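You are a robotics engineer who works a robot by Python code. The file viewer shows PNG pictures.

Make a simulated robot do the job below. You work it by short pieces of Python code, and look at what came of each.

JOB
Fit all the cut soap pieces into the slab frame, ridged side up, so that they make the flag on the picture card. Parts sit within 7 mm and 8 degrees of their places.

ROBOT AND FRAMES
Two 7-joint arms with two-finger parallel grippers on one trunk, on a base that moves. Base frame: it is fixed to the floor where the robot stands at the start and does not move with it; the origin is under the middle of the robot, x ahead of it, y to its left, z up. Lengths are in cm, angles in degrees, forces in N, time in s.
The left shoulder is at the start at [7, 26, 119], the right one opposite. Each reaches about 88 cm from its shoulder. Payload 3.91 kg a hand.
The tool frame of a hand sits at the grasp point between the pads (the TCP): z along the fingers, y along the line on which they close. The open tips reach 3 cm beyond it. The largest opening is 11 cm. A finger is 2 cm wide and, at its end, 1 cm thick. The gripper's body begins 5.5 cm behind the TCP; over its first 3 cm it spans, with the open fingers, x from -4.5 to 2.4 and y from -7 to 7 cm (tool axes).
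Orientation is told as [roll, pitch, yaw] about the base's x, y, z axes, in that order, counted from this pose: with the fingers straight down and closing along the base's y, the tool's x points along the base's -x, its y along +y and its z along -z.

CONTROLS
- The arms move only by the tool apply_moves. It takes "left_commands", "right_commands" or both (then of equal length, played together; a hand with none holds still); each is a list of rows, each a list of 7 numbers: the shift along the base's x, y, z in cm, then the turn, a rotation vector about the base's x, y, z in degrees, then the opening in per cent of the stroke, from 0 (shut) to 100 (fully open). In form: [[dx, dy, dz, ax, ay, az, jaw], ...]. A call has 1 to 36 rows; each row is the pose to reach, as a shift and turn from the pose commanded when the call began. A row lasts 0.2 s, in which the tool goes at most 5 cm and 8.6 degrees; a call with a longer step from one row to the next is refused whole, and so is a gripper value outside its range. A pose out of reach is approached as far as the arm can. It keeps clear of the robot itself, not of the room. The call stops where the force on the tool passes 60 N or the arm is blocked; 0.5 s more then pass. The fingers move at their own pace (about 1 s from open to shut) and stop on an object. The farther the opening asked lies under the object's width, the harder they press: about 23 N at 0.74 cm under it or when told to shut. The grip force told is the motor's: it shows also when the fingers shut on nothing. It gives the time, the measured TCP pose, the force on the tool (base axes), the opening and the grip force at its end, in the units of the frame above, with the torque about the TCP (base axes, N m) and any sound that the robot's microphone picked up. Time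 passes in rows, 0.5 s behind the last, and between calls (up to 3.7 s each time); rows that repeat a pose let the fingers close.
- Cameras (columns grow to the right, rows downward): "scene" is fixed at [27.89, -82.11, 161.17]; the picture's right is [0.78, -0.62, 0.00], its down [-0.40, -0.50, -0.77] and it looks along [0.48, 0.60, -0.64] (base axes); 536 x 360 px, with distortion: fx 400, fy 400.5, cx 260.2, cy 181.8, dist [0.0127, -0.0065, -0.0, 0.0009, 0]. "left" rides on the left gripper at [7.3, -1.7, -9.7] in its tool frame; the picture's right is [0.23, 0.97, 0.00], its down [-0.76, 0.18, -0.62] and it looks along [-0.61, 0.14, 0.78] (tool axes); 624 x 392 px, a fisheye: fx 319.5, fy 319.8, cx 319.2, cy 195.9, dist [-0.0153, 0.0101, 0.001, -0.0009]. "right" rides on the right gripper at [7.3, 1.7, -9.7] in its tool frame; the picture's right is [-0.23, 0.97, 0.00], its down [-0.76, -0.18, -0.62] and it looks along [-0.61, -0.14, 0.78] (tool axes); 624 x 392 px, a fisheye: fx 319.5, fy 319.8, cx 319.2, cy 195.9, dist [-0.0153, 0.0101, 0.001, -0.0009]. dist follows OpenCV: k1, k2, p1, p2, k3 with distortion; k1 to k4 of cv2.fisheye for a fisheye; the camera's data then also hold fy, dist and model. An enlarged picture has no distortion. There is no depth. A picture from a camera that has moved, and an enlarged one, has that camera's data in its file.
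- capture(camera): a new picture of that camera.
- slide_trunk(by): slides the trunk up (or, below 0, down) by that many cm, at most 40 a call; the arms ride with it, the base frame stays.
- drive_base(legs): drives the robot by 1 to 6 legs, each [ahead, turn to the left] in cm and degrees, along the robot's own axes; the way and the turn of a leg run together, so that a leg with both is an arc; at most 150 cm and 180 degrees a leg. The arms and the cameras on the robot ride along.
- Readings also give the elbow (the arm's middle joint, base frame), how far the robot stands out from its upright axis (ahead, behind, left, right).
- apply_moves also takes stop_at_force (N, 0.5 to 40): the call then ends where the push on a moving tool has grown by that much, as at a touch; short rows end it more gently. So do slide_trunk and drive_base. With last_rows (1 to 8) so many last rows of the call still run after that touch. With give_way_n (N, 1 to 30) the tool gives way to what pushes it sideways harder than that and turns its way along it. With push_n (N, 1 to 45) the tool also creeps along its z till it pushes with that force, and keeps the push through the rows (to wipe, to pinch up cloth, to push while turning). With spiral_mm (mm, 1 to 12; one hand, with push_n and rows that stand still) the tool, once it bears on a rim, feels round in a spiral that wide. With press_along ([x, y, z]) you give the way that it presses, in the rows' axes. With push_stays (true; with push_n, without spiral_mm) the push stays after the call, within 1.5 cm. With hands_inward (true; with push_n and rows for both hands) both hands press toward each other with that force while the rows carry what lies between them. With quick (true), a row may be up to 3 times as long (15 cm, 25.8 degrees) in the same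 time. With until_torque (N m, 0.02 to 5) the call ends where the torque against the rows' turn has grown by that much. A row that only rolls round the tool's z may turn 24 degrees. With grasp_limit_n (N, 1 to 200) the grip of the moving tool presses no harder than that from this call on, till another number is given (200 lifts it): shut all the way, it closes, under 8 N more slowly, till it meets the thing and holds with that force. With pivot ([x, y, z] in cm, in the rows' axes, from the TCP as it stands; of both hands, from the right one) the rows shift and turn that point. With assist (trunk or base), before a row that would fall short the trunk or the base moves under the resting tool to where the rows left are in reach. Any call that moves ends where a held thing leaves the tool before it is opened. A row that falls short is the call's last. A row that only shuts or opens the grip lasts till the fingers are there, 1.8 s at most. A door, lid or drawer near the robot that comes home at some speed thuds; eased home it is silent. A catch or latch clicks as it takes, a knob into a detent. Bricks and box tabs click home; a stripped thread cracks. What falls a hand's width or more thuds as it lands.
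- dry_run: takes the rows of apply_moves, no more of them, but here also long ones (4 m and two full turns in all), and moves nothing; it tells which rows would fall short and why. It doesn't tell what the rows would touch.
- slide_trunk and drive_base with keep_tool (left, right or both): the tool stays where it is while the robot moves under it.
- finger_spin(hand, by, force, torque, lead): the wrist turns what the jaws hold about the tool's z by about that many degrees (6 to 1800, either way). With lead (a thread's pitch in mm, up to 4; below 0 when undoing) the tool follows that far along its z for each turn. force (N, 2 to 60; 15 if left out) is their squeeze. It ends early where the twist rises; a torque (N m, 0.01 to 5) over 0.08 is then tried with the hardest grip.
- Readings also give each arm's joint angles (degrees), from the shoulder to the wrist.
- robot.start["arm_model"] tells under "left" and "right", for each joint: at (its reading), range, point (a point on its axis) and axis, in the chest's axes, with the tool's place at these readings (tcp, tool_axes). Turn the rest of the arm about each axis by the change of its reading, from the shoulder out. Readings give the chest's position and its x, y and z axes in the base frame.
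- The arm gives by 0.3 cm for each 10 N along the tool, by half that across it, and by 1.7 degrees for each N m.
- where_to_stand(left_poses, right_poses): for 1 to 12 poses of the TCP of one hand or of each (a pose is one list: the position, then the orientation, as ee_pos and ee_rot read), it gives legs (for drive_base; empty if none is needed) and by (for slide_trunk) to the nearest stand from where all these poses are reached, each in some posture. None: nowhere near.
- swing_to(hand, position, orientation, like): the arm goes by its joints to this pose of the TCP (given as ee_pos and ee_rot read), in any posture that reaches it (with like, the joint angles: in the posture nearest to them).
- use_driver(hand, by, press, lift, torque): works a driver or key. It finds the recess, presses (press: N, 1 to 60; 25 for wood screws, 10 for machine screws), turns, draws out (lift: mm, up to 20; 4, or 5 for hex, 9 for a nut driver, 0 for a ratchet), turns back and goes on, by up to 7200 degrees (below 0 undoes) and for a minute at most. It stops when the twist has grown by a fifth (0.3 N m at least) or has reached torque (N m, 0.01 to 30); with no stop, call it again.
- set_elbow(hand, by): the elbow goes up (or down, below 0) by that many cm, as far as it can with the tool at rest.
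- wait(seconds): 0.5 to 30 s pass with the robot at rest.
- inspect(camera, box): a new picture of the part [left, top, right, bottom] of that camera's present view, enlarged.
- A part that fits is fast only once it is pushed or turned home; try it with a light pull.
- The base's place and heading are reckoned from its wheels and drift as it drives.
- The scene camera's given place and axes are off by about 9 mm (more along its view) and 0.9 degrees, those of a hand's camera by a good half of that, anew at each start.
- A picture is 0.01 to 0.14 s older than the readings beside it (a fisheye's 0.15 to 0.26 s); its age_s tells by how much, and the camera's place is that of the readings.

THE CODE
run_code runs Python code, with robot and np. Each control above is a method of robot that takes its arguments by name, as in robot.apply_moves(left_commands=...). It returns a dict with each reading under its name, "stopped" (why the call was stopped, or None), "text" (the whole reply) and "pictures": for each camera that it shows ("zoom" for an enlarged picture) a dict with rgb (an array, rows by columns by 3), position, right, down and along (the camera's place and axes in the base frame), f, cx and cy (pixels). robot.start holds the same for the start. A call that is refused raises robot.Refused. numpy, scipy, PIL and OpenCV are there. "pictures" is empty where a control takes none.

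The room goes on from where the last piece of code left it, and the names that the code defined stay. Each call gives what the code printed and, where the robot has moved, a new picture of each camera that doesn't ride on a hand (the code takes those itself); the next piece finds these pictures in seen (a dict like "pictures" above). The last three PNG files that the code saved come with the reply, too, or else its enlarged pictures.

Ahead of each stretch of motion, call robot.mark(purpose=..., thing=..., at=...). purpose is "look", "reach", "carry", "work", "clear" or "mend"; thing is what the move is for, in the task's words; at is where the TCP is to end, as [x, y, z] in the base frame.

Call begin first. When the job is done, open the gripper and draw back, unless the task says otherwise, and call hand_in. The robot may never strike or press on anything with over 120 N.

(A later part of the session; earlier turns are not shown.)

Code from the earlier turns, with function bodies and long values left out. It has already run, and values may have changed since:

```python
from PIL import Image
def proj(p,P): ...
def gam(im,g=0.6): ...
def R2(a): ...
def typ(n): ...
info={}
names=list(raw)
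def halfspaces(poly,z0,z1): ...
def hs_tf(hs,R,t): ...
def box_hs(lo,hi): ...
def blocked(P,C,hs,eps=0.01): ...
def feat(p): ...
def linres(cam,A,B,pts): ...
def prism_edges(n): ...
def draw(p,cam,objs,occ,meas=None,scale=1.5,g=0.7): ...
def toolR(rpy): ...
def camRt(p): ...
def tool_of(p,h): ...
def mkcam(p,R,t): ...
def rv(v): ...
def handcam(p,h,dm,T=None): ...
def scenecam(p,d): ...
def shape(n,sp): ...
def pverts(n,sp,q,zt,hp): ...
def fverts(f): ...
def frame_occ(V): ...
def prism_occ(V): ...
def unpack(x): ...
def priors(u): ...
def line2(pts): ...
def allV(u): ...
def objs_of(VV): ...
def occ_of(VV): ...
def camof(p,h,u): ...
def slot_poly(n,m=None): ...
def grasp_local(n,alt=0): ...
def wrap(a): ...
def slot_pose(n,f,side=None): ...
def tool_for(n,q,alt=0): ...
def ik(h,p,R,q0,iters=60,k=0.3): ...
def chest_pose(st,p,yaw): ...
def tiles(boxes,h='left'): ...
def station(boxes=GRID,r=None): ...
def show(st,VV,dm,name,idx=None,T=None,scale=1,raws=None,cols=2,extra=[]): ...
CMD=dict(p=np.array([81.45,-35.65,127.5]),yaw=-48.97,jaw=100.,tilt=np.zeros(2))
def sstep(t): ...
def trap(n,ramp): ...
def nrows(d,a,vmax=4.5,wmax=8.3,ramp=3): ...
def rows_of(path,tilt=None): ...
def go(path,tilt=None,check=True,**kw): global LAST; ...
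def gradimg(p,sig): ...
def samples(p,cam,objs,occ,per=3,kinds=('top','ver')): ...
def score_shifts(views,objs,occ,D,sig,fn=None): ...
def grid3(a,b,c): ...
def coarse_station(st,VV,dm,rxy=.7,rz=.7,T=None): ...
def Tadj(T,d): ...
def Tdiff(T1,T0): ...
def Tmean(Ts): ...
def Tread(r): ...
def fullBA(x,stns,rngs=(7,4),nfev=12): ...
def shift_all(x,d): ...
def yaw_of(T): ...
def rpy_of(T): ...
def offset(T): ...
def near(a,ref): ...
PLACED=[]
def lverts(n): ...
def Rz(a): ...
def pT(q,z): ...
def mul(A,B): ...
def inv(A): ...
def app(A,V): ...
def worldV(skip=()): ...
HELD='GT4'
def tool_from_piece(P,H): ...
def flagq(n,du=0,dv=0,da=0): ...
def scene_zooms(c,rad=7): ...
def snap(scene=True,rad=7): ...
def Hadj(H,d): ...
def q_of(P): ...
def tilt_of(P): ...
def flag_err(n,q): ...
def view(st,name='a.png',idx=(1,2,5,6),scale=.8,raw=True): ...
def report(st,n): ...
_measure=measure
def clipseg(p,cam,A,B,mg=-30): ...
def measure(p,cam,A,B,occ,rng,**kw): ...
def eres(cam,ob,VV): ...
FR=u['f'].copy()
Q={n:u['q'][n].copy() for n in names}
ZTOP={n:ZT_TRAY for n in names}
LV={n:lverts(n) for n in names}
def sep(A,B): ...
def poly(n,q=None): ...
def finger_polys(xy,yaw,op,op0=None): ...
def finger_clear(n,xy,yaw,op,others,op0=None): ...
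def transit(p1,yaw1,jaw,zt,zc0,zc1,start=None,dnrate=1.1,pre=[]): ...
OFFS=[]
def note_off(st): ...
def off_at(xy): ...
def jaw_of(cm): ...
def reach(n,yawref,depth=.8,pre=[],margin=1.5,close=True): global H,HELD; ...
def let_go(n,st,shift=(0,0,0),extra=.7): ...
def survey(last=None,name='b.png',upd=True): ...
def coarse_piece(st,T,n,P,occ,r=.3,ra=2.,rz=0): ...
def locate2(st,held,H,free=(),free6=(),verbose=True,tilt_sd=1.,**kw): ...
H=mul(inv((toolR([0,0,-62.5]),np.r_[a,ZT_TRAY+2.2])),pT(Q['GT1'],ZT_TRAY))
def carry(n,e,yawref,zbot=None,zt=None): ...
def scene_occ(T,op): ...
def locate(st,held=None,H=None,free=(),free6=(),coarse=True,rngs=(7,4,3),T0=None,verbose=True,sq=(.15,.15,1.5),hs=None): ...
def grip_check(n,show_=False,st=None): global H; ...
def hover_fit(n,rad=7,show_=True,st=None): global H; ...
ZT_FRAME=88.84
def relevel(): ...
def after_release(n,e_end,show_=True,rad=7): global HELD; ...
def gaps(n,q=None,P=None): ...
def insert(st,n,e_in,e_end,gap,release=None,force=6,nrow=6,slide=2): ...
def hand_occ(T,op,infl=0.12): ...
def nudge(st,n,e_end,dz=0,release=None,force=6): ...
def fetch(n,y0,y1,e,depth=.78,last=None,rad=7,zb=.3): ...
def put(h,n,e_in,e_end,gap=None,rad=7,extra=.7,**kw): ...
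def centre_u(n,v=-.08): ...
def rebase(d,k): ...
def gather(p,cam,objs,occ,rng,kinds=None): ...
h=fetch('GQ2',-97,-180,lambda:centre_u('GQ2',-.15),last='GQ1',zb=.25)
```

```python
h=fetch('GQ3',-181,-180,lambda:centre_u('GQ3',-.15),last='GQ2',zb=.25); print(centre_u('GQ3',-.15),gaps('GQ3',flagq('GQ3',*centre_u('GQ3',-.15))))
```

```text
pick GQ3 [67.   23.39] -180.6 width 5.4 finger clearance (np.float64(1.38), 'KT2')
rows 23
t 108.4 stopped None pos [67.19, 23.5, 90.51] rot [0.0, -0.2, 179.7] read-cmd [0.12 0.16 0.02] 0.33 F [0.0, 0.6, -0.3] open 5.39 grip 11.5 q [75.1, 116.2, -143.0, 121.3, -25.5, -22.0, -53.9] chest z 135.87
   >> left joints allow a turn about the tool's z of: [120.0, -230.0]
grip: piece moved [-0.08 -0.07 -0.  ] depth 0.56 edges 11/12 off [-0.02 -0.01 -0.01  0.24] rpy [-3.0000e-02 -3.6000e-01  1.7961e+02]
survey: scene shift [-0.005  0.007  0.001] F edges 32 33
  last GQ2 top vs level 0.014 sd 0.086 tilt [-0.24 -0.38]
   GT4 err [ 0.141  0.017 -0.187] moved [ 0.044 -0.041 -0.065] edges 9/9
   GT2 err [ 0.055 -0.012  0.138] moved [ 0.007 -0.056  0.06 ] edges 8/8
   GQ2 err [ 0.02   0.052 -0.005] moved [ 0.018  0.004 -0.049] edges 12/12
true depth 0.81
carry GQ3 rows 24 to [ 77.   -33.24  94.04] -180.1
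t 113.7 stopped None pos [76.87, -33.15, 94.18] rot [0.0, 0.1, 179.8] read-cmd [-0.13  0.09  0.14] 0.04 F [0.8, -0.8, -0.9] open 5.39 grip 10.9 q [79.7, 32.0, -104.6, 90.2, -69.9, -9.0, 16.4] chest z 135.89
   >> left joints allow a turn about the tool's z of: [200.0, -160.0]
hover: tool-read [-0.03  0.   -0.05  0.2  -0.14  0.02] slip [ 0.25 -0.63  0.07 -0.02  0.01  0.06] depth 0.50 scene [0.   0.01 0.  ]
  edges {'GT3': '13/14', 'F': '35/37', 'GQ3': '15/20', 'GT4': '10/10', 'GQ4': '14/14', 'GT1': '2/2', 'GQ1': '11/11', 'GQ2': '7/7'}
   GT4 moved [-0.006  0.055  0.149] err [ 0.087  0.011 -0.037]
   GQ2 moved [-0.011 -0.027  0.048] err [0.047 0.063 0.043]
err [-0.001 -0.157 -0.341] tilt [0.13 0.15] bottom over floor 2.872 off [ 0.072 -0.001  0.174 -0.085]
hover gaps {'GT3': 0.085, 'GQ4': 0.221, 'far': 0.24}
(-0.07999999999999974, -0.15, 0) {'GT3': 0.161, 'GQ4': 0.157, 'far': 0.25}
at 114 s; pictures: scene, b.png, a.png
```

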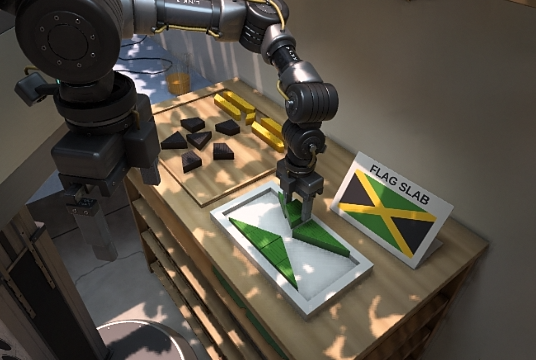

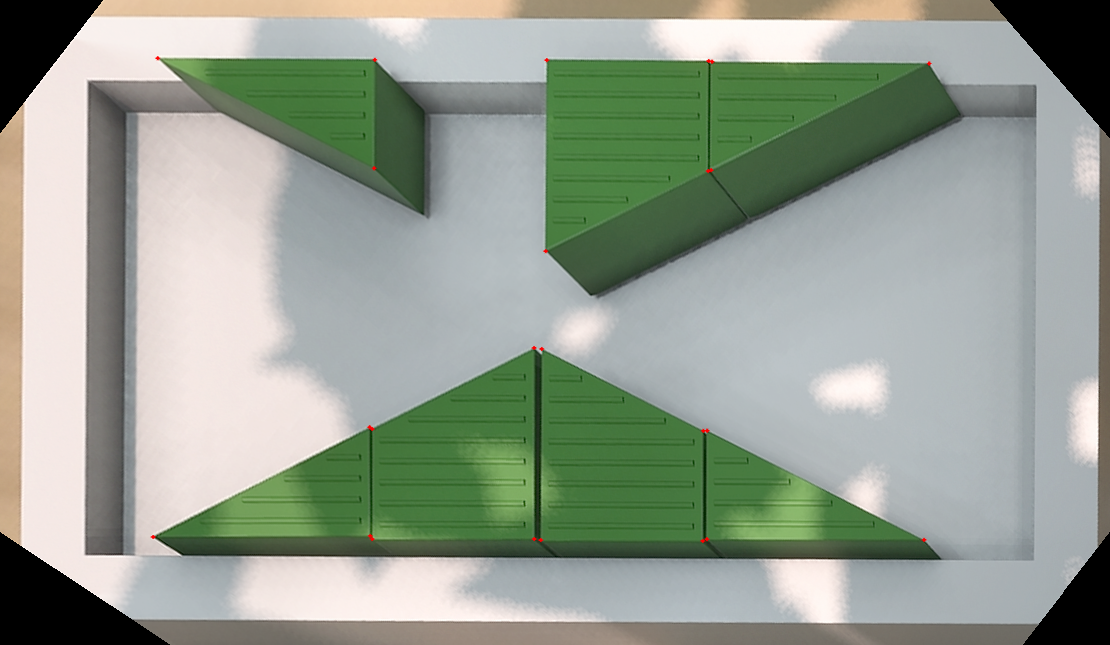

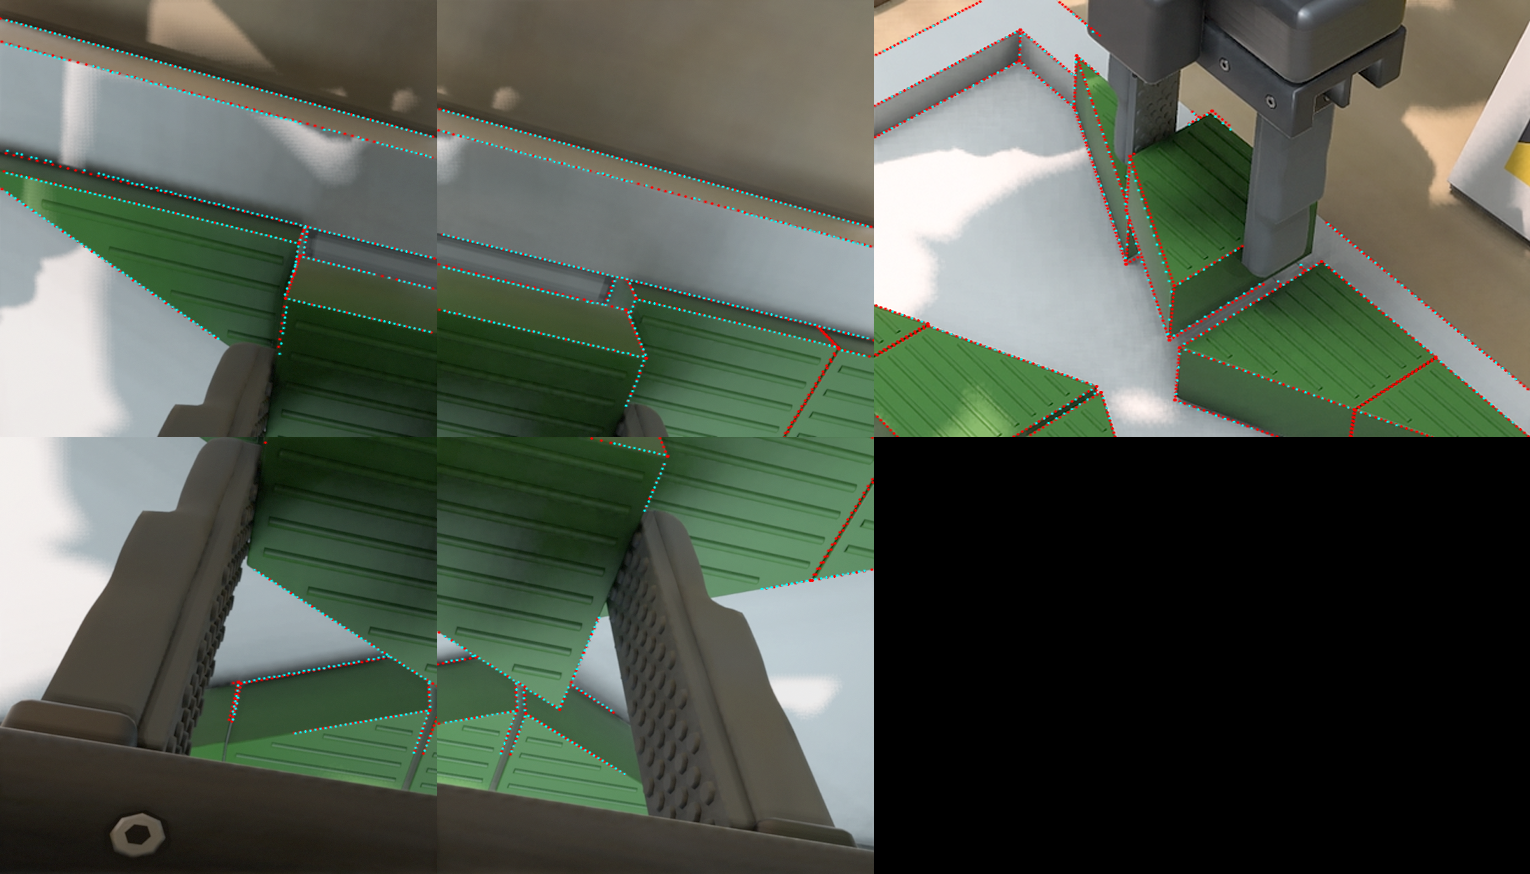

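```python
e=put(h,'GQ3',(-.07,-.15,0),(-.1,.1,0),force=4)
```

```text
entry gaps {'GT3': 0.151, 'GQ4': 0.167, 'far': 0.25} end gaps {'GT3': 0.18, 'GQ4': 0.137, 'far': 0.0} drop 0.97
insert: shift [ 0.26 -0.1  -1.9 ] yaw 0.34 rows 11
t 116.7 stopped None pos [77.21, -33.4, 92.3] rot [0.1, 0.1, -179.8] read-cmd [-0.05 -0.06  0.16] 0.1 F [0.0, -0.8, 0.8] open 6.27 grip 0.0 q [77.8, 31.1, -105.0, 86.9, -68.1, -9.3, 14.5] chest z 135.89
   >> left joints allow a turn about the tool's z of: [200.0, -160.0]
released GQ3 6dof err [-0.137  0.06  -0.361] top -0.005 tilt [0.25 0.09] off [ 0.08 -0.09  0.09  0.04]
   GQ4 err [ 0.166  0.052 -0.266] moved [ 0.004 -0.026 -0.33 ] edges 14/14
   GQ2 err [0.019 0.027 0.149] moved [0.036 0.028 0.106] edges 6/6
   GQ3 err [-0.132  0.062 -0.287] moved [0.002 0.005 0.075] edges 10/11
gaps {'GT3': 0.211, 'GQ4': 0.133, 'far': 0.024}
at 117 s; pictures: scene, a.png
```

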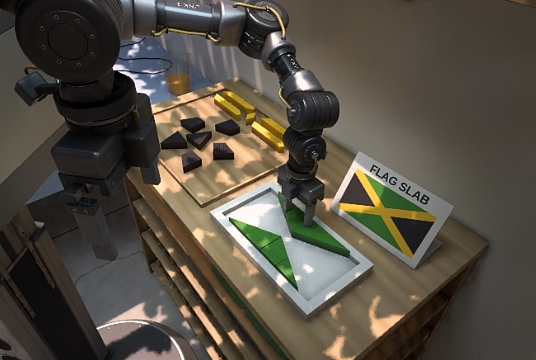

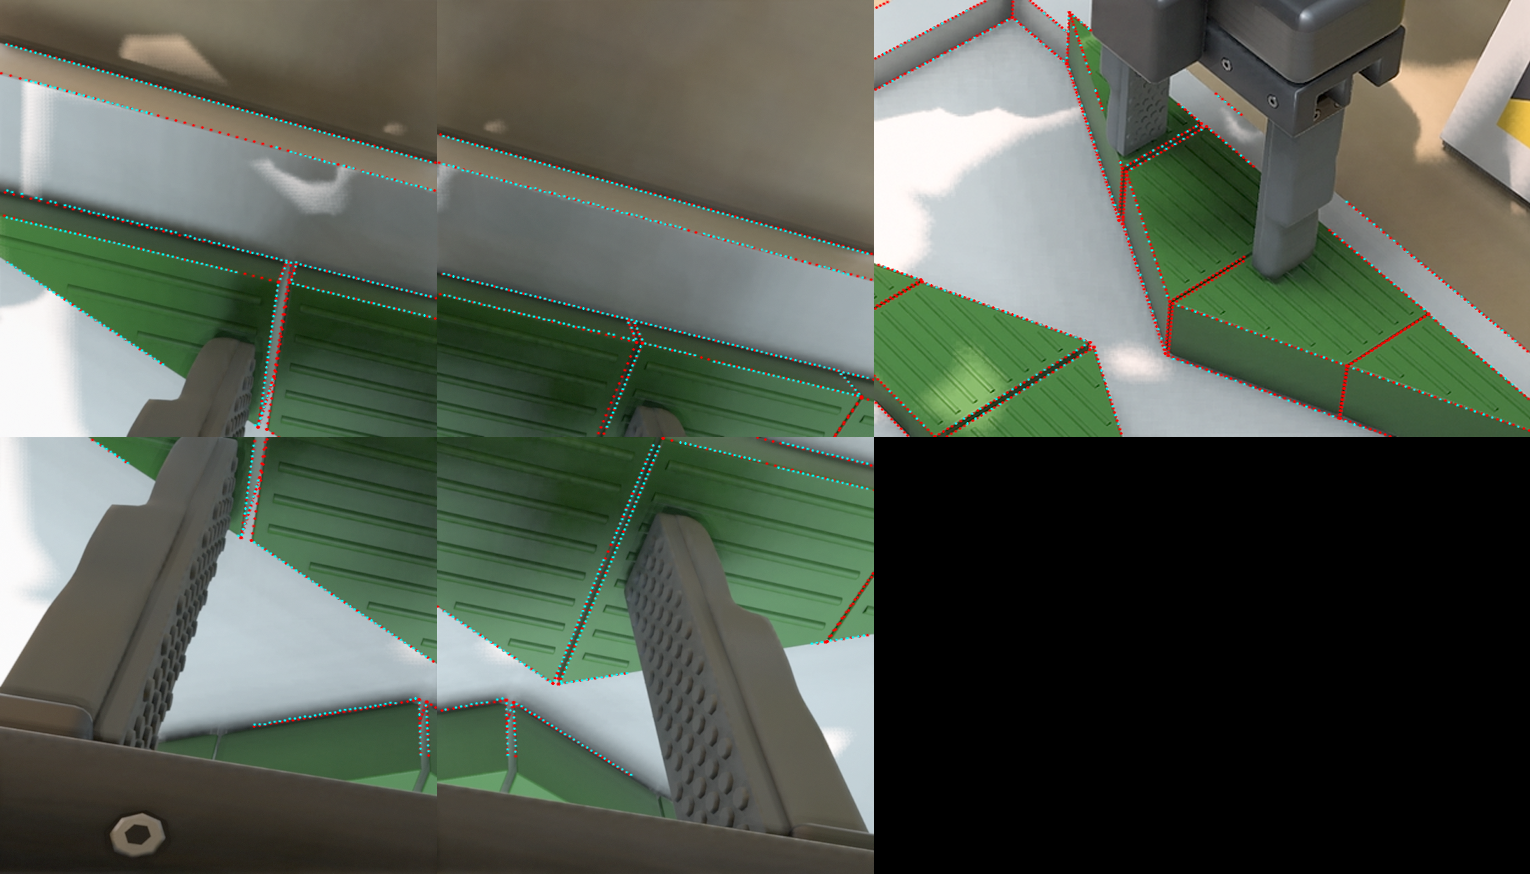

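```python
CARD=np.array([[89,-33.9,85],[90.2,-59.7,85],[98.4,-59.4,100.4],[97.3,-33.8,100.4]])
_g=np.linspace(0,1,27); CARDP=((1-_g)[:,None,None]*((1-_g)[None,:,None]*CARD[0]+_g[None,:,None]*CARD[1])+_g[:,None,None]*((1-_g)[None,:,None]*CARD[3]+_g[None,:,None]*CARD[2])).reshape(-1,3)
HANDP=np.vstack([grid3([-4.6,0,2.5],[-7,-3.5,0,3.5,7],[-5.5,-9]),grid3([5,8,10.5],[-4.2,1],[-7.5,-12]),grid3([-1,1],[-5,5],[3.25])])
def room_clear(path):
    m=99;mx=0
    for x,y,z,yaw,j in path:
        T=(toolR([0,0,yaw]),np.array([x,y,z])); P=app(T,HANDP)
        if HELD: P=np.vstack([P,app(mul(T,H),LV[HELD])])
        m=min(m,np.linalg.norm(P[:,None]-CARDP[None],axis=2).min()); mx=max(mx,P[:,0].max())
    return round(m,1),round(mx,1)
_go=go
def go(path,**kw):
    c=room_clear(path)
    if c[0]<5 or c[1]>108: print('clearance card, max x',c)
    assert c[0]>2.5 and c[1]<110.5
    return _go(path,**kw)
def best_entry(n,cap=.28,lim=.4,pref=(0,0)):
    best=None
    for a in np.arange(-lim,lim+.001,.02):
        for b in np.arange(-lim,lim+.001,.02):
            q=flagq(n,a,b); A=poly(n,q); L=(A-FR[:2])@R2(FR[2]); g=min(FR[4]-np.abs(L[:,0]).max(),FR[3]-np.abs(L[:,1]).max(),cap)
            if best is not None and g<best[0]-.01: continue
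            for m in NEAR[n]:
                if m in PLACED: g=min(g,sep(A,poly(m)))
            s=g-.03*np.hypot(a-pref[0],b-pref[1])
            if best is None or s>best[0]: best=(s,a,b)
    return (round(float(best[1]),3),round(float(best[2]),3),0)
NEAR={n:[m for m in names if m!=n and sep(poly(n,flagq(n)),poly(m,flagq(m)))<1.2] for n in names}; print(NEAR['Y3'],best_entry('Y3'))
h=fetch('Y3',-271,-117,lambda:best_entry('Y3'),depth=.82,last='GQ3',zb=.45,rad=9)
```

```text
['Y2', 'YD', 'Y4', 'GT3', 'GQ3', 'GQ4', 'KQ2', 'KT1'] (-0.18, -0.26, 0)
pick Y3 [99.91  0.11] -270.7 width 2.58 finger clearance (np.float64(0.81), 'Y4')
rows 19
t 121.7 stopped None pos [100.04, 0.18, 90.65] rot [0.2, 0.0, 89.5] read-cmd [0.15 0.06 0.15] 0.13 F [-0.1, -0.1, 1.0] open 2.54 grip 10.6 q [79.9, 66.8, -121.4, 68.6, -50.2, 10.0, -125.2] chest z 135.99
   >> left joints allow a turn about the tool's z of: [50.0, -310.0]
grip: piece moved [0.   0.01 0.05] depth 0.38 edges 8/9 off [ 0.05 -0.08  0.16 -0.04] rpy [-3.000e-02  9.000e-02  8.934e+01]
survey: scene shift [-0.005  0.005  0.002] F edges 30 32
  last GQ3 top vs level -0.006 sd 0.082 tilt [-0.32 -0.93]
   GT4 err [ 0.142  0.018 -0.187] moved [ 0.01  -0.052 -0.137] edges 9/9
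   GT3 err [ 0.014  0.04  -0.083] moved [-0.     0.034  0.008] edges 10/10
   GQ3 err [-0.097  0.053 -0.496] moved [-0.009  0.035 -0.209] edges 12/12
true depth 0.63
carry Y3 rows 29 to [ 75.5  -27.64  94.4 ] -116.9
t 127.9 stopped None pos [75.64, -27.49, 94.38] rot [0.0, -0.2, -116.9] read-cmd [ 0.14  0.15 -0.02] 0.11 F [1.0, -1.0, -0.6] open 2.58 grip 10.5 q [81.2, 39.0, -108.4, 103.6, -68.0, -12.1, 85.3] chest z 135.76
   >> left joints allow a turn about the tool's z of: [260.0, -90.0]
hover: tool-read [-0.02  0.02 -0.01 -0.03 -0.04  0.02] slip [ 0.01  0.22 -0.12  0.01 -0.01 -0.01] depth 0.39 scene [-0.01 -0.01  0.01]
  edges {'GT1': '13/14', 'F': '33/33', 'Y3': '27/27', 'GT3': '12/12', 'GQ1': '8/8', 'GQ3': '14/14', 'GQ4': '5/5', 'GT4': '3/3', 'GQ2': '4/4'}
   GT3 moved [ 0.026 -0.021 -0.015] err [-0.007  0.066 -0.098]
   GQ3 moved [ 0.014 -0.026 -0.049] err [-0.122  0.066 -0.545]
err [ 0.058 -0.333  0.036] tilt [-0.04  0.05] bottom over floor 2.946 off [ 0.007  0.149 -0.009  0.034]
hover gaps {'GT3': 0.479, 'GQ4': 0.588, 'GQ3': 0.496, 'far': 0.436, 'left': 0.039}
at 128 s; pictures: scene, b.png, a.png
```

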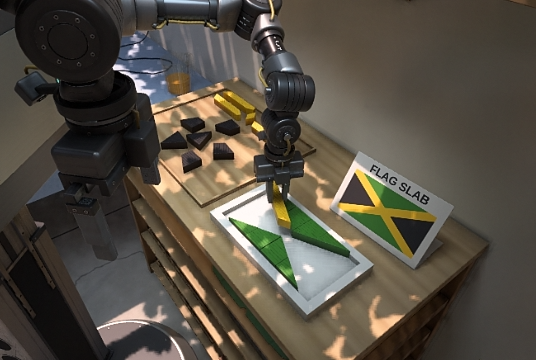

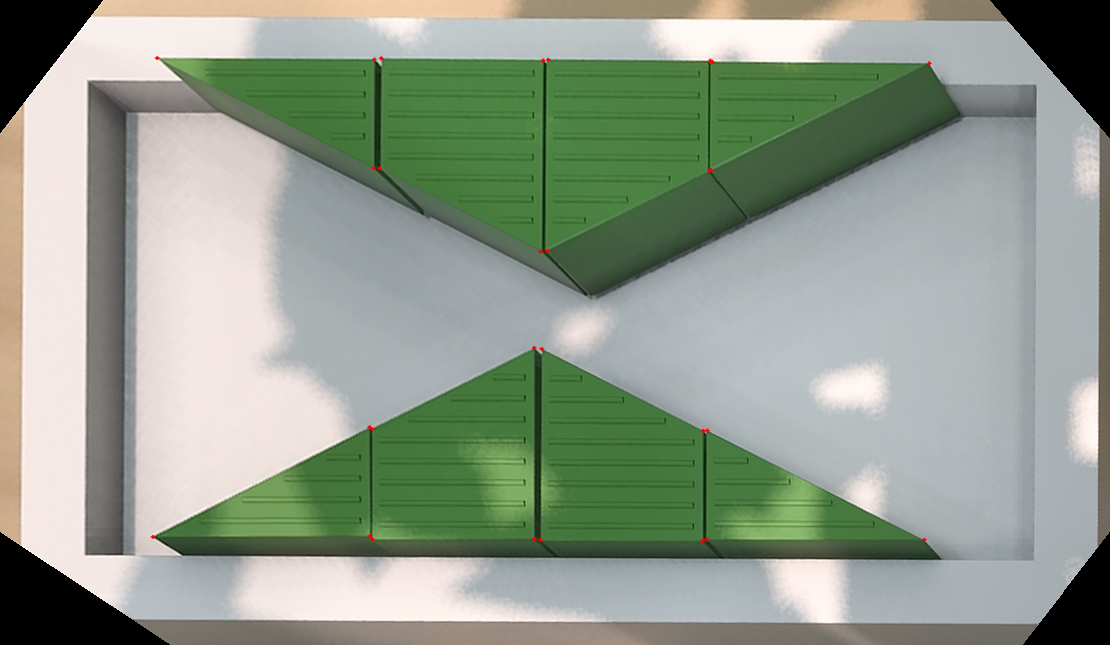

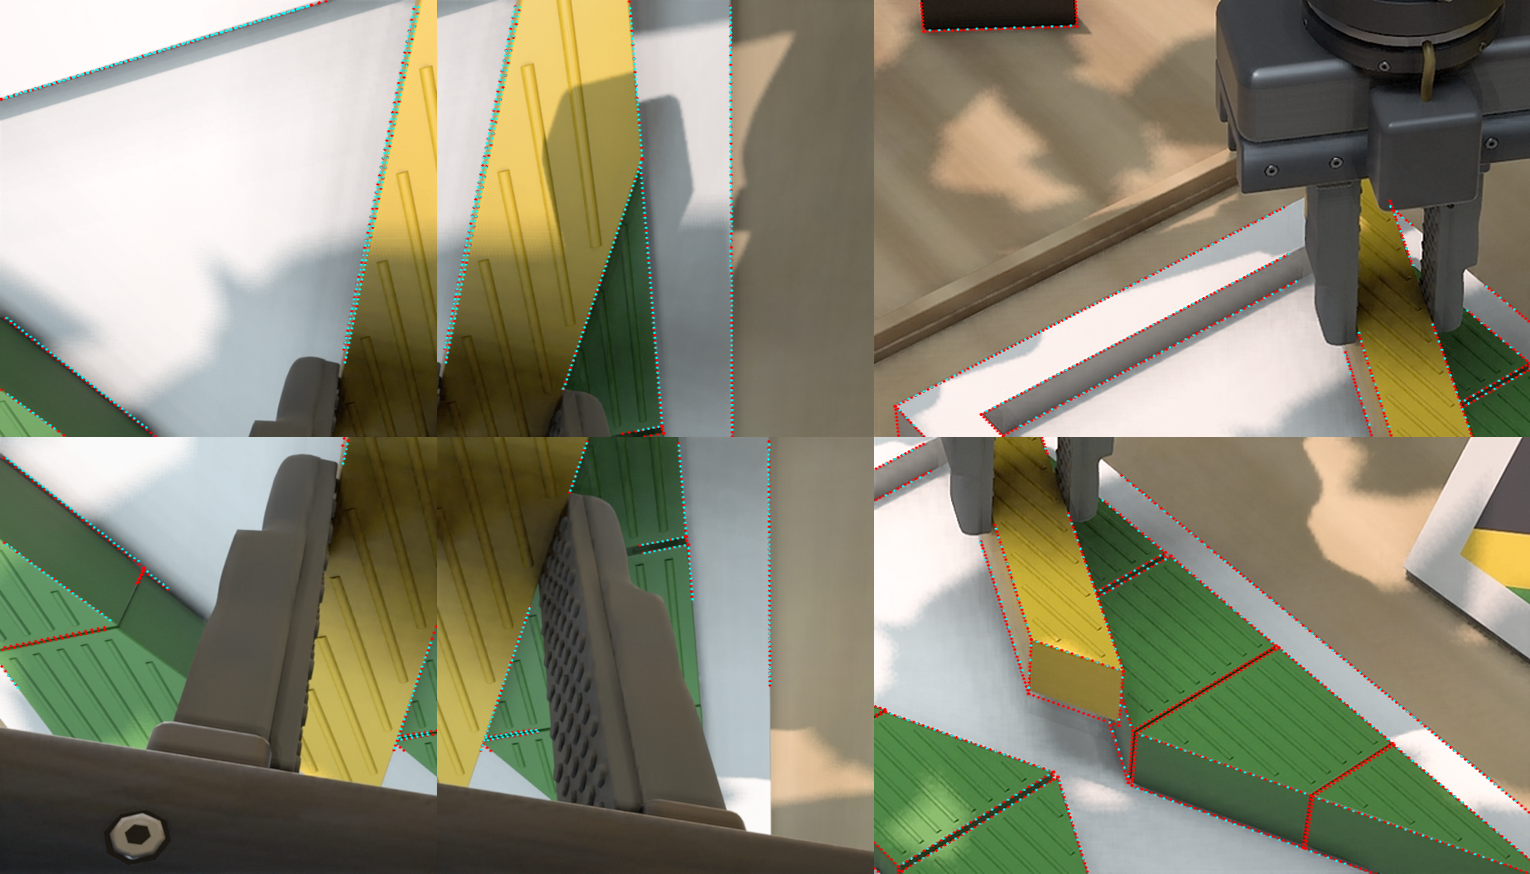

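```python
ee=(.03,.11,-info['Y3'][1]*.2)
e=put(h,'Y3',(-.15,-.25,ee[2]),ee,rad=9,force=6)
```

```text
entry gaps {'GT3': 0.305, 'GQ4': 0.396, 'GQ3': 0.304, 'far': 0.366, 'left': 0.237} end gaps {'GT3': 0.063, 'GQ4': 0.334, 'GQ3': 0.064, 'far': 0.006, 'left': 0.057} drop 0.86
insert: shift [ 0.44 -0.03 -2.08] yaw 0.16 rows 11
t 130.5 stopped None pos [76.03, -27.6, 92.34] rot [0.0, -0.2, -116.6] read-cmd [0.09 0.07 0.02] 0.24 F [0.1, -0.4, 0.8] open 3.25 grip 0.0 q [78.7, 38.5, -108.6, 100.3, -65.9, -13.0, 82.8] chest z 135.76
   >> left joints allow a turn about the tool's z of: [260.0, -90.0]
released Y3 6dof err [0.051 0.015 1.41 ] top 0.014 tilt [ 0.52 -0.83] off [-0.01  0.12 -0.06  0.34]
   GQ3 err [-0.148  0.07  -0.218] moved [ 0.004 -0.026  0.327] edges 9/9
   Y3 err [-0.002 -0.01   1.147] moved [-0.025 -0.053 -0.263] edges 21/24
gaps {'GT3': 0.107, 'GQ4': 0.28, 'GQ3': 0.051, 'far': 0.203, 'left': 0.028}
at 131 s; pictures: scene, a.png
```

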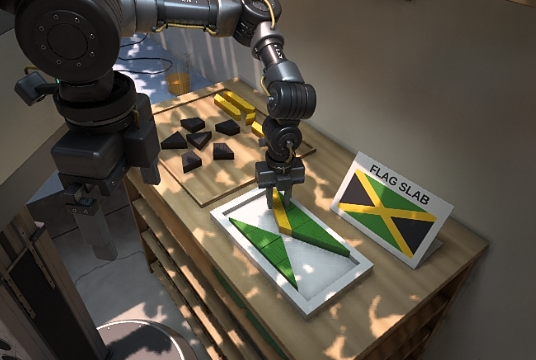

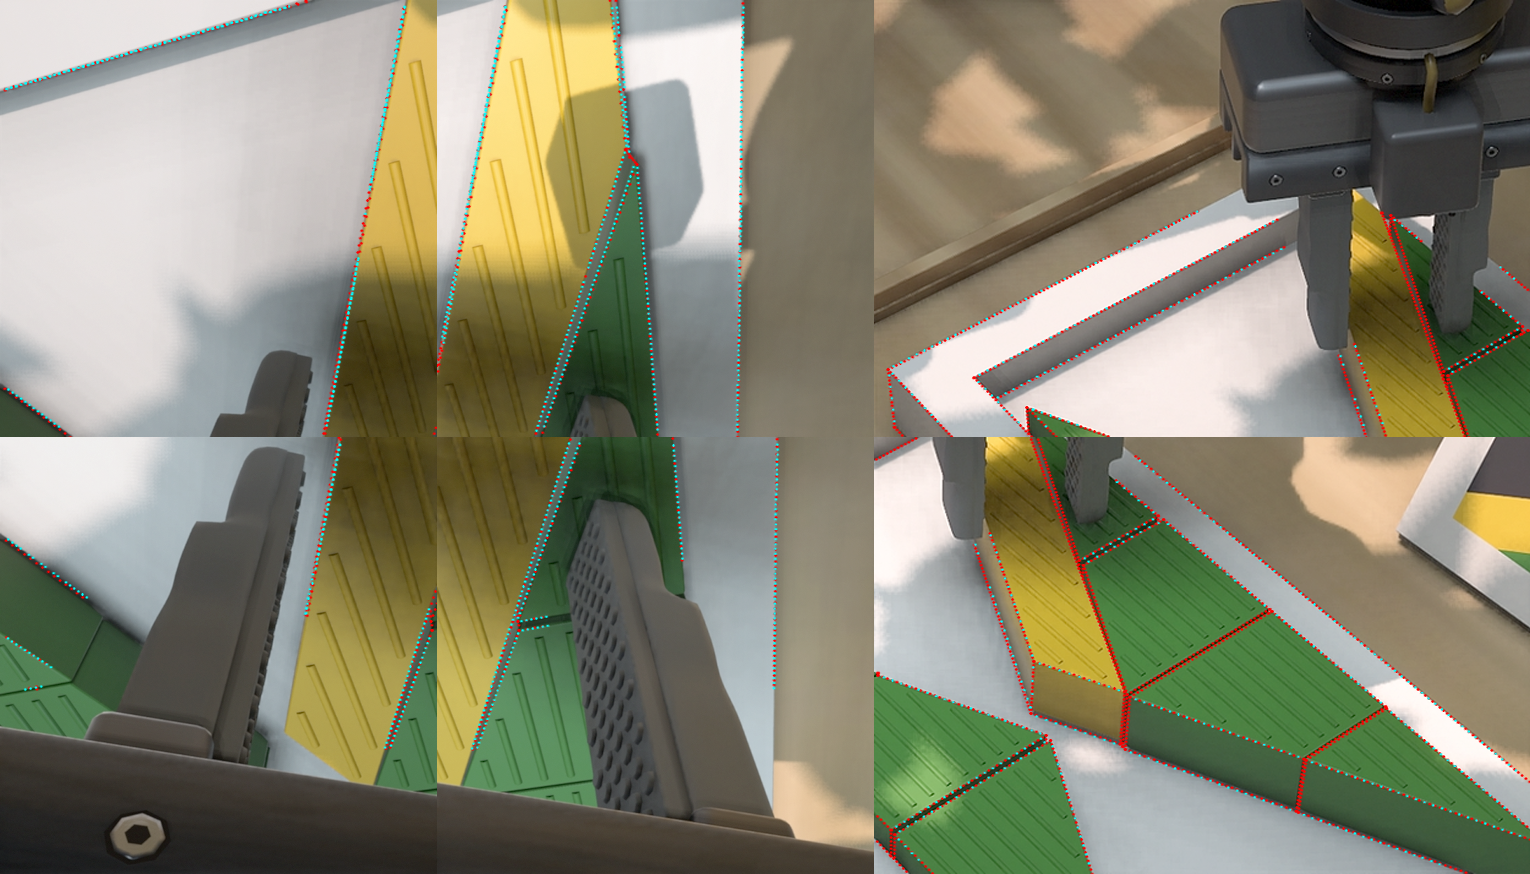

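```python
h=fetch('Y1',-91,-117,lambda:best_entry('Y1'),depth=.85,last='Y3',zb=.45,rad=9); print(best_entry('Y1'))
```

```text
pick Y1 [100.19  22.96] -90.6 width 2.58 finger clearance (np.float64(0.84), 'Y2')
rows 21
t 136.2 stopped None pos [100.05, 22.97, 90.47] rot [0.0, 0.0, -90.6] read-cmd [-0.14  0.02  0.05] 0.04 F [-1.2, -0.3, 0.2] open 2.57 grip 11.5 q [60.6, 81.8, -111.9, 53.8, -43.3, 23.7, 31.5] chest z 135.92
   >> left joints allow a turn about the tool's z of: [210.0, -140.0]
grip: piece moved [-0.17  0.03 -0.09] depth 0.51 edges 8/9 off [-0.18  0.15  0.1  -0.11] rpy [-2.000e-02  2.000e-02 -9.074e+01]
survey: scene shift [-0.006  0.005  0.002] F edges 26 28
  last Y3 top vs level 0.010 sd 0.082 tilt [-0.   -0.09]
   GQ3 err [-0.118  0.064 -0.211] moved [-0.006  0.03   0.007] edges 4/4
   Y3 err [-0.027  0.002  1.055] moved [ 0.011 -0.025 -0.092] edges 23/23
true depth 0.76
carry Y1 rows 27 to [ 67.7  -44.08  94.31] -116.9
t 141.9 stopped None pos [67.54, -44.08, 94.13] rot [-0.1, 0.2, -116.8] read-cmd [-0.16 -0.   -0.18] 0.23 F [-0.4, 0.9, -0.8] open 2.55 grip 11.5 q [81.7, 11.1, -107.8, 78.1, -69.5, -4.0, 89.6] chest z 135.8
   >> left joints allow a turn about the tool's z of: [280.0, -90.0]
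  wide search
hover: tool-read [-0.13 -0.07 -0.04  0.03  0.    0.17] slip [-0.26  1.09  0.01 -0.01 -0.01  0.12] depth 0.39 scene [-0.01  0.    0.  ]
  edges {'GQ1': '9/9', 'GQ2': '6/10', 'F': '38/40', 'GT2': '13/13', 'Y1': '27/35', 'GT4': '16/18', 'GQ4': '5/5', 'GQ3': '3/3', 'GT1': '2/2'}
   GQ2 moved [-0.025  0.022  0.212] err [0.001 0.08  0.272]
err [-0.238 -0.205  0.01 ] tilt [ 0.87 -0.74] bottom over floor 2.925 off [-0.098  0.068  0.067  0.162]
hover gaps {'GT2': 0.148, 'GQ1': 0.311, 'GQ2': 0.238, 'near': 0.306, 'right': 0.337}
(-0.18, -0.34, 0)
at 142 s; pictures: scene, b.png, a.png
```

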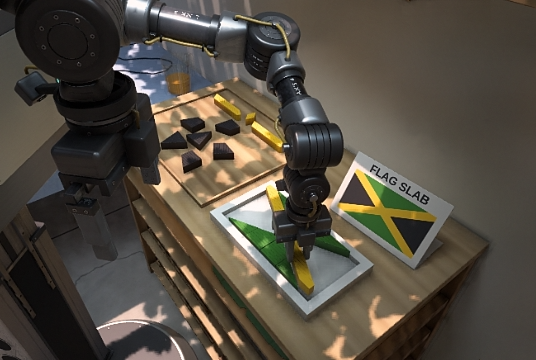

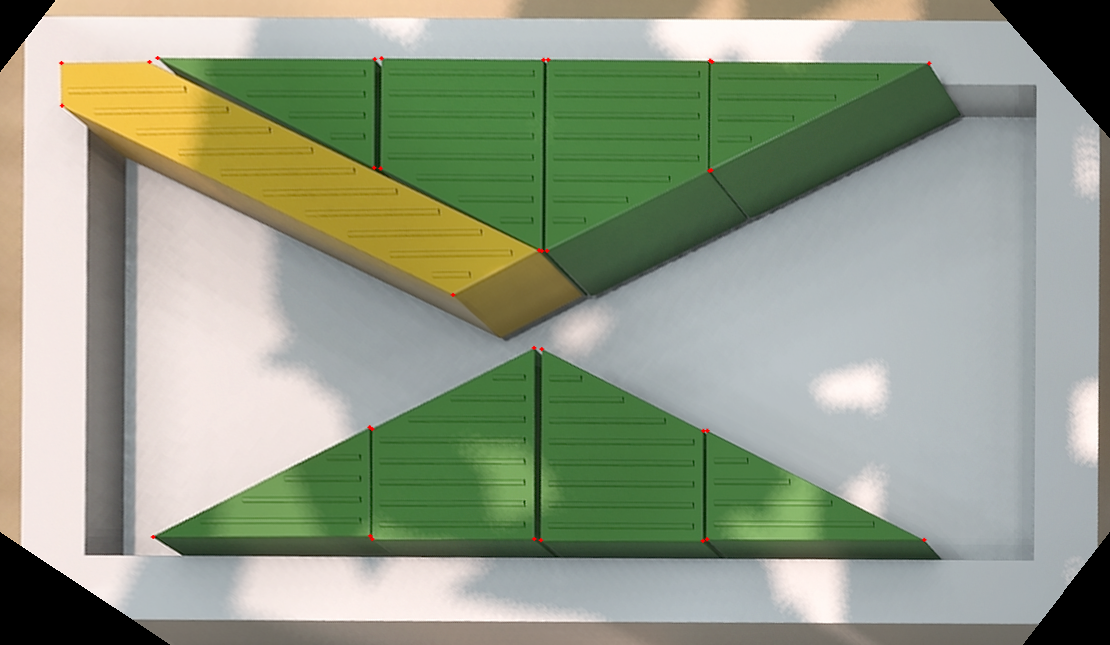

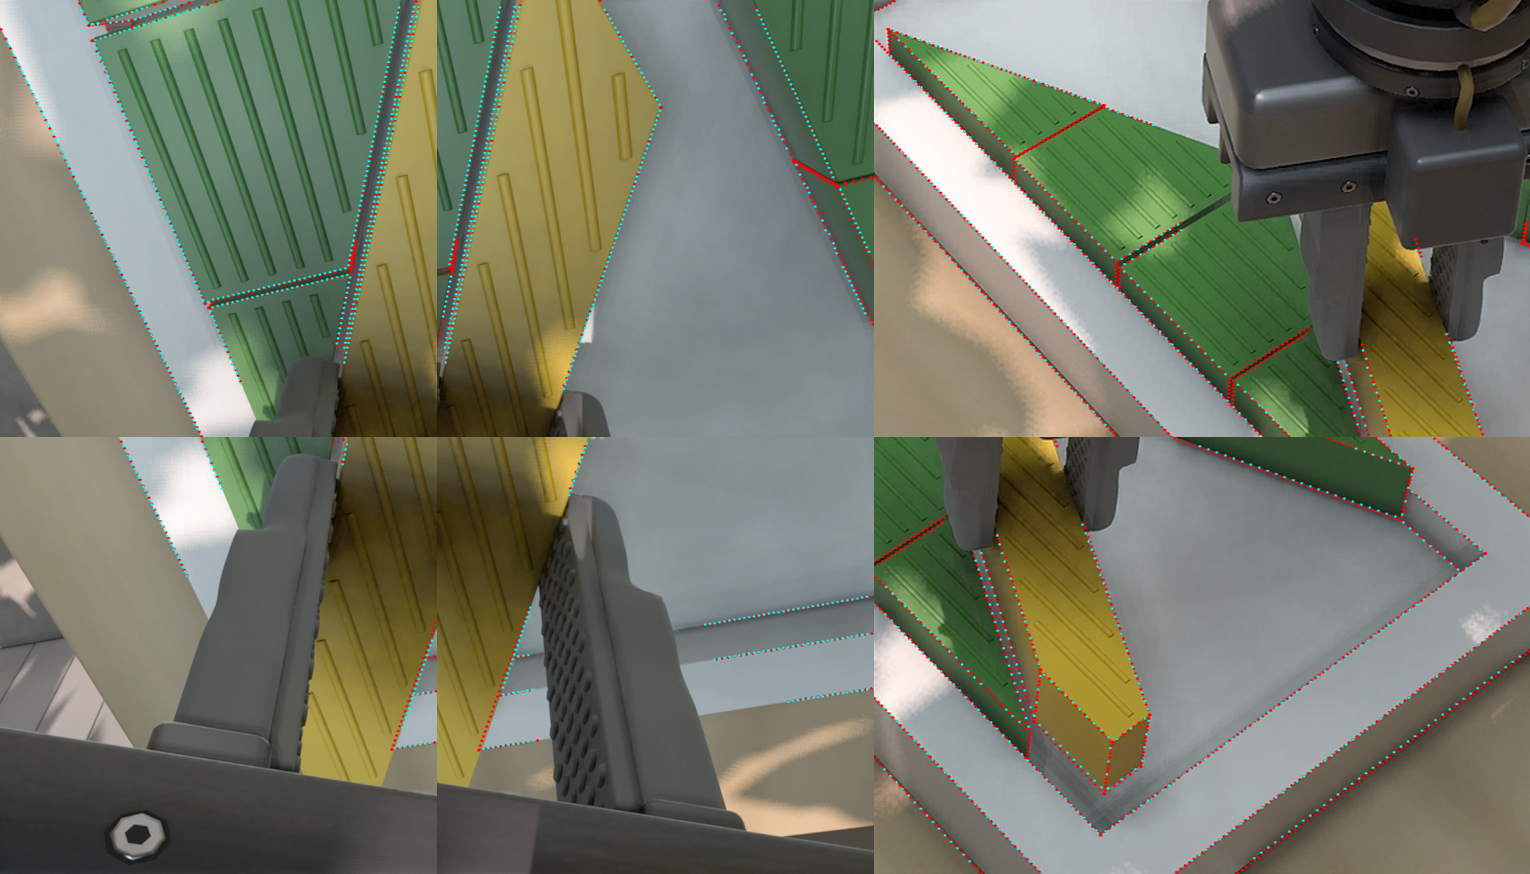

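```python
ee=(.02,.08,-info['Y1'][1]*.05)
e=put(h,'Y1',(-.18,-.32,ee[2]),ee,rad=9,force=6)
```

```text
entry gaps {'GT2': 0.281, 'GQ1': 0.434, 'GQ2': 0.365, 'near': 0.424, 'right': 0.277} end gaps {'GT2': 0.012, 'GQ1': 0.32, 'GQ2': 0.096, 'near': 0.024, 'right': 0.077} drop 0.86
insert: shift [-0.29 -0.26 -2.06] yaw 0.04 rows 11
t 144.5 stopped None pos [67.31, -44.37, 92.36] rot [-0.1, 0.2, -116.8] read-cmd [-0.1  -0.03  0.12] 0.19 F [-0.4, -0.1, -0.2] open 3.25 grip 0.0 q [79.7, 9.9, -108.4, 75.0, -68.1, -4.6, 87.9] chest z 135.81
   >> left joints allow a turn about the tool's z of: [280.0, -90.0]
released Y1 6dof err [-0.051  0.017  0.156] top -0.076 tilt [ 0.02 -0.58] off [-0.09  0.03  0.05  0.12]
   GT2 err [0.072 0.001 0.153] moved [ 0.002 -0.035 -0.052] edges 9/9
   GQ4 err [ 0.124  0.063 -0.114] moved [-0.003  0.05  -0.021] edges 10/10
   GQ3 err [-0.138  0.064 -0.121] moved [-0.001 -0.026  0.099] edges 2/2
   Y1 err [-0.03   0.037 -0.099] moved [-0.02  -0.021 -0.256] edges 9/11
gaps {'GT2': -0.001, 'GQ1': 0.269, 'GQ2': 0.116, 'near': 0.05, 'right': 0.134}
at 145 s; pictures: scene, a.png
```

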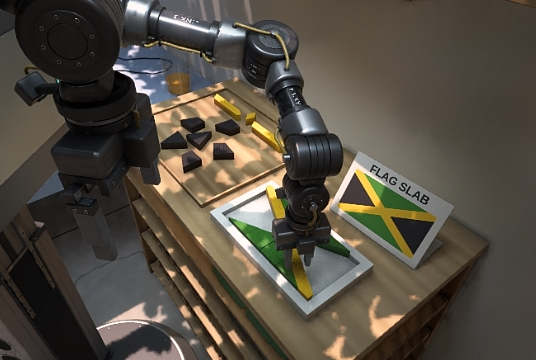

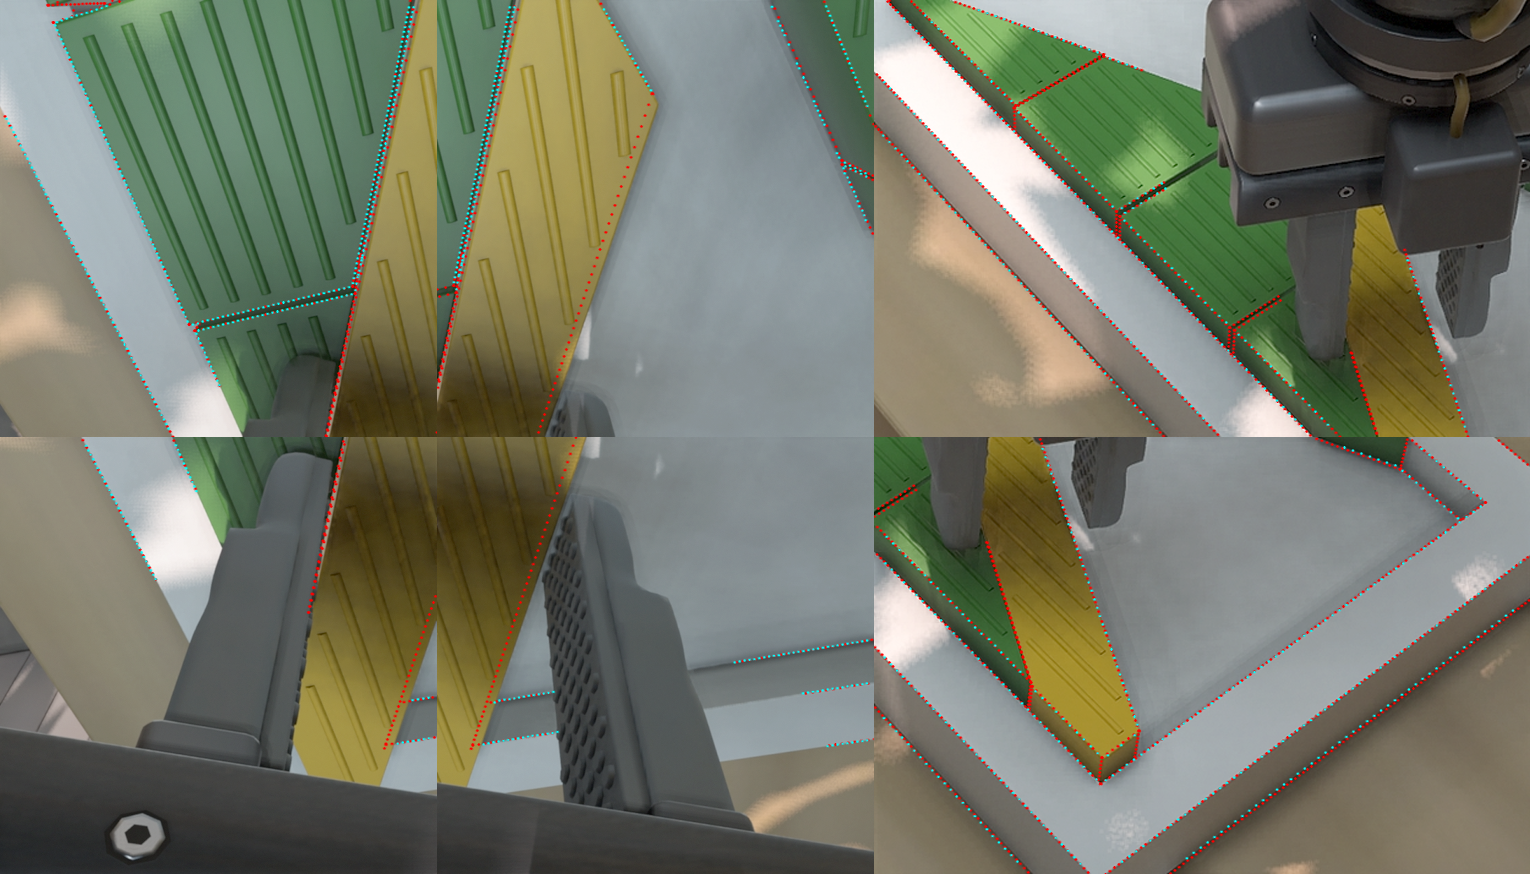

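```python
def after_release(n,e_end,show_=True,rad=7,st=None):
    global HELD
    Q[n]=flagq(n,*e_end); ZTOP[n]=ZT_FRAME
    if n not in PLACED: PLACED.append(n)
    HELD=None; new=st is None
    st=st or snap(rad=rad); others=[m for m in PLACED if m!=n]
    locate(st,None,None,free=others,free6=[n],verbose=False,sq=(.04,.04,.4),rngs=(6,)); T=st['Tf']
    Q[n]=q_of(coarse_piece(st,T,n,pT(Q[n],ZT_FRAME),occ_of(worldV([n])),r=.28,ra=2.))
    locate(st,None,None,free=others,free6=[n],coarse=False,T0=T,verbose=False,sq=(.04,.04,.4),rngs=(8,5,3)); P=st['Ps'][n]
    if new: note_off(st)
    print('released',n,'6dof err',flag_err(n,q_of(P)).round(3),'top %.3f'%(P[1][2]-ZT_FRAME),'tilt',tilt_of(P).round(2),'off',OFFS[-1][2:].round(2))
    ok=abs(P[1][2]-ZT_FRAME)<.15 and np.abs(tilt_of(P)).max()<1.8
    if ok:
        Q[n]=q_of(P); locate(st,None,None,free=PLACED,coarse=False,T0=st['Tf'],verbose=False,sq=(.05,.05,.5),rngs=(5,3))
        for k,m in enumerate(PLACED):
            d=st['x'][15+3*k:18+3*k]; Q[m]=q_of(st['Ps'][m]); c=np.array(st['cnt'].get(m,[]))
            if m==n or np.abs(d[:2]).max()>.04 or abs(d[2])>.4: print('  ',m,'err',flag_err(m,Q[m]).round(3),'moved',d.round(3),'edges %d/%d'%((c<1.5).sum(),len(c)))
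    if show_: view(st,'a.png',scale=.7)
    st['ok']=ok; return st
e=after_release('Y1',ee,st=e); print(gaps('Y1'))
Image.fromarray(gam(np.hstack([e['pics'][1]['rgb'],e['pics'][2]['rgb'],e['pics'][6]['rgb']]),.7)).save('b.png')
```

```text
released Y1 6dof err [-0.051  0.016  0.157] top -0.079 tilt [ 0.02 -0.58] off [-0.09  0.03  0.05  0.12]
   Y1 err [-0.028  0.037 -0.101] moved [-0.021 -0.023 -0.257] edges 10/11
{'GT2': 0.001, 'GQ1': 0.268, 'GQ2': 0.117, 'near': 0.05, 'right': 0.132}
at 145 s; pictures: a.png, b.png
```

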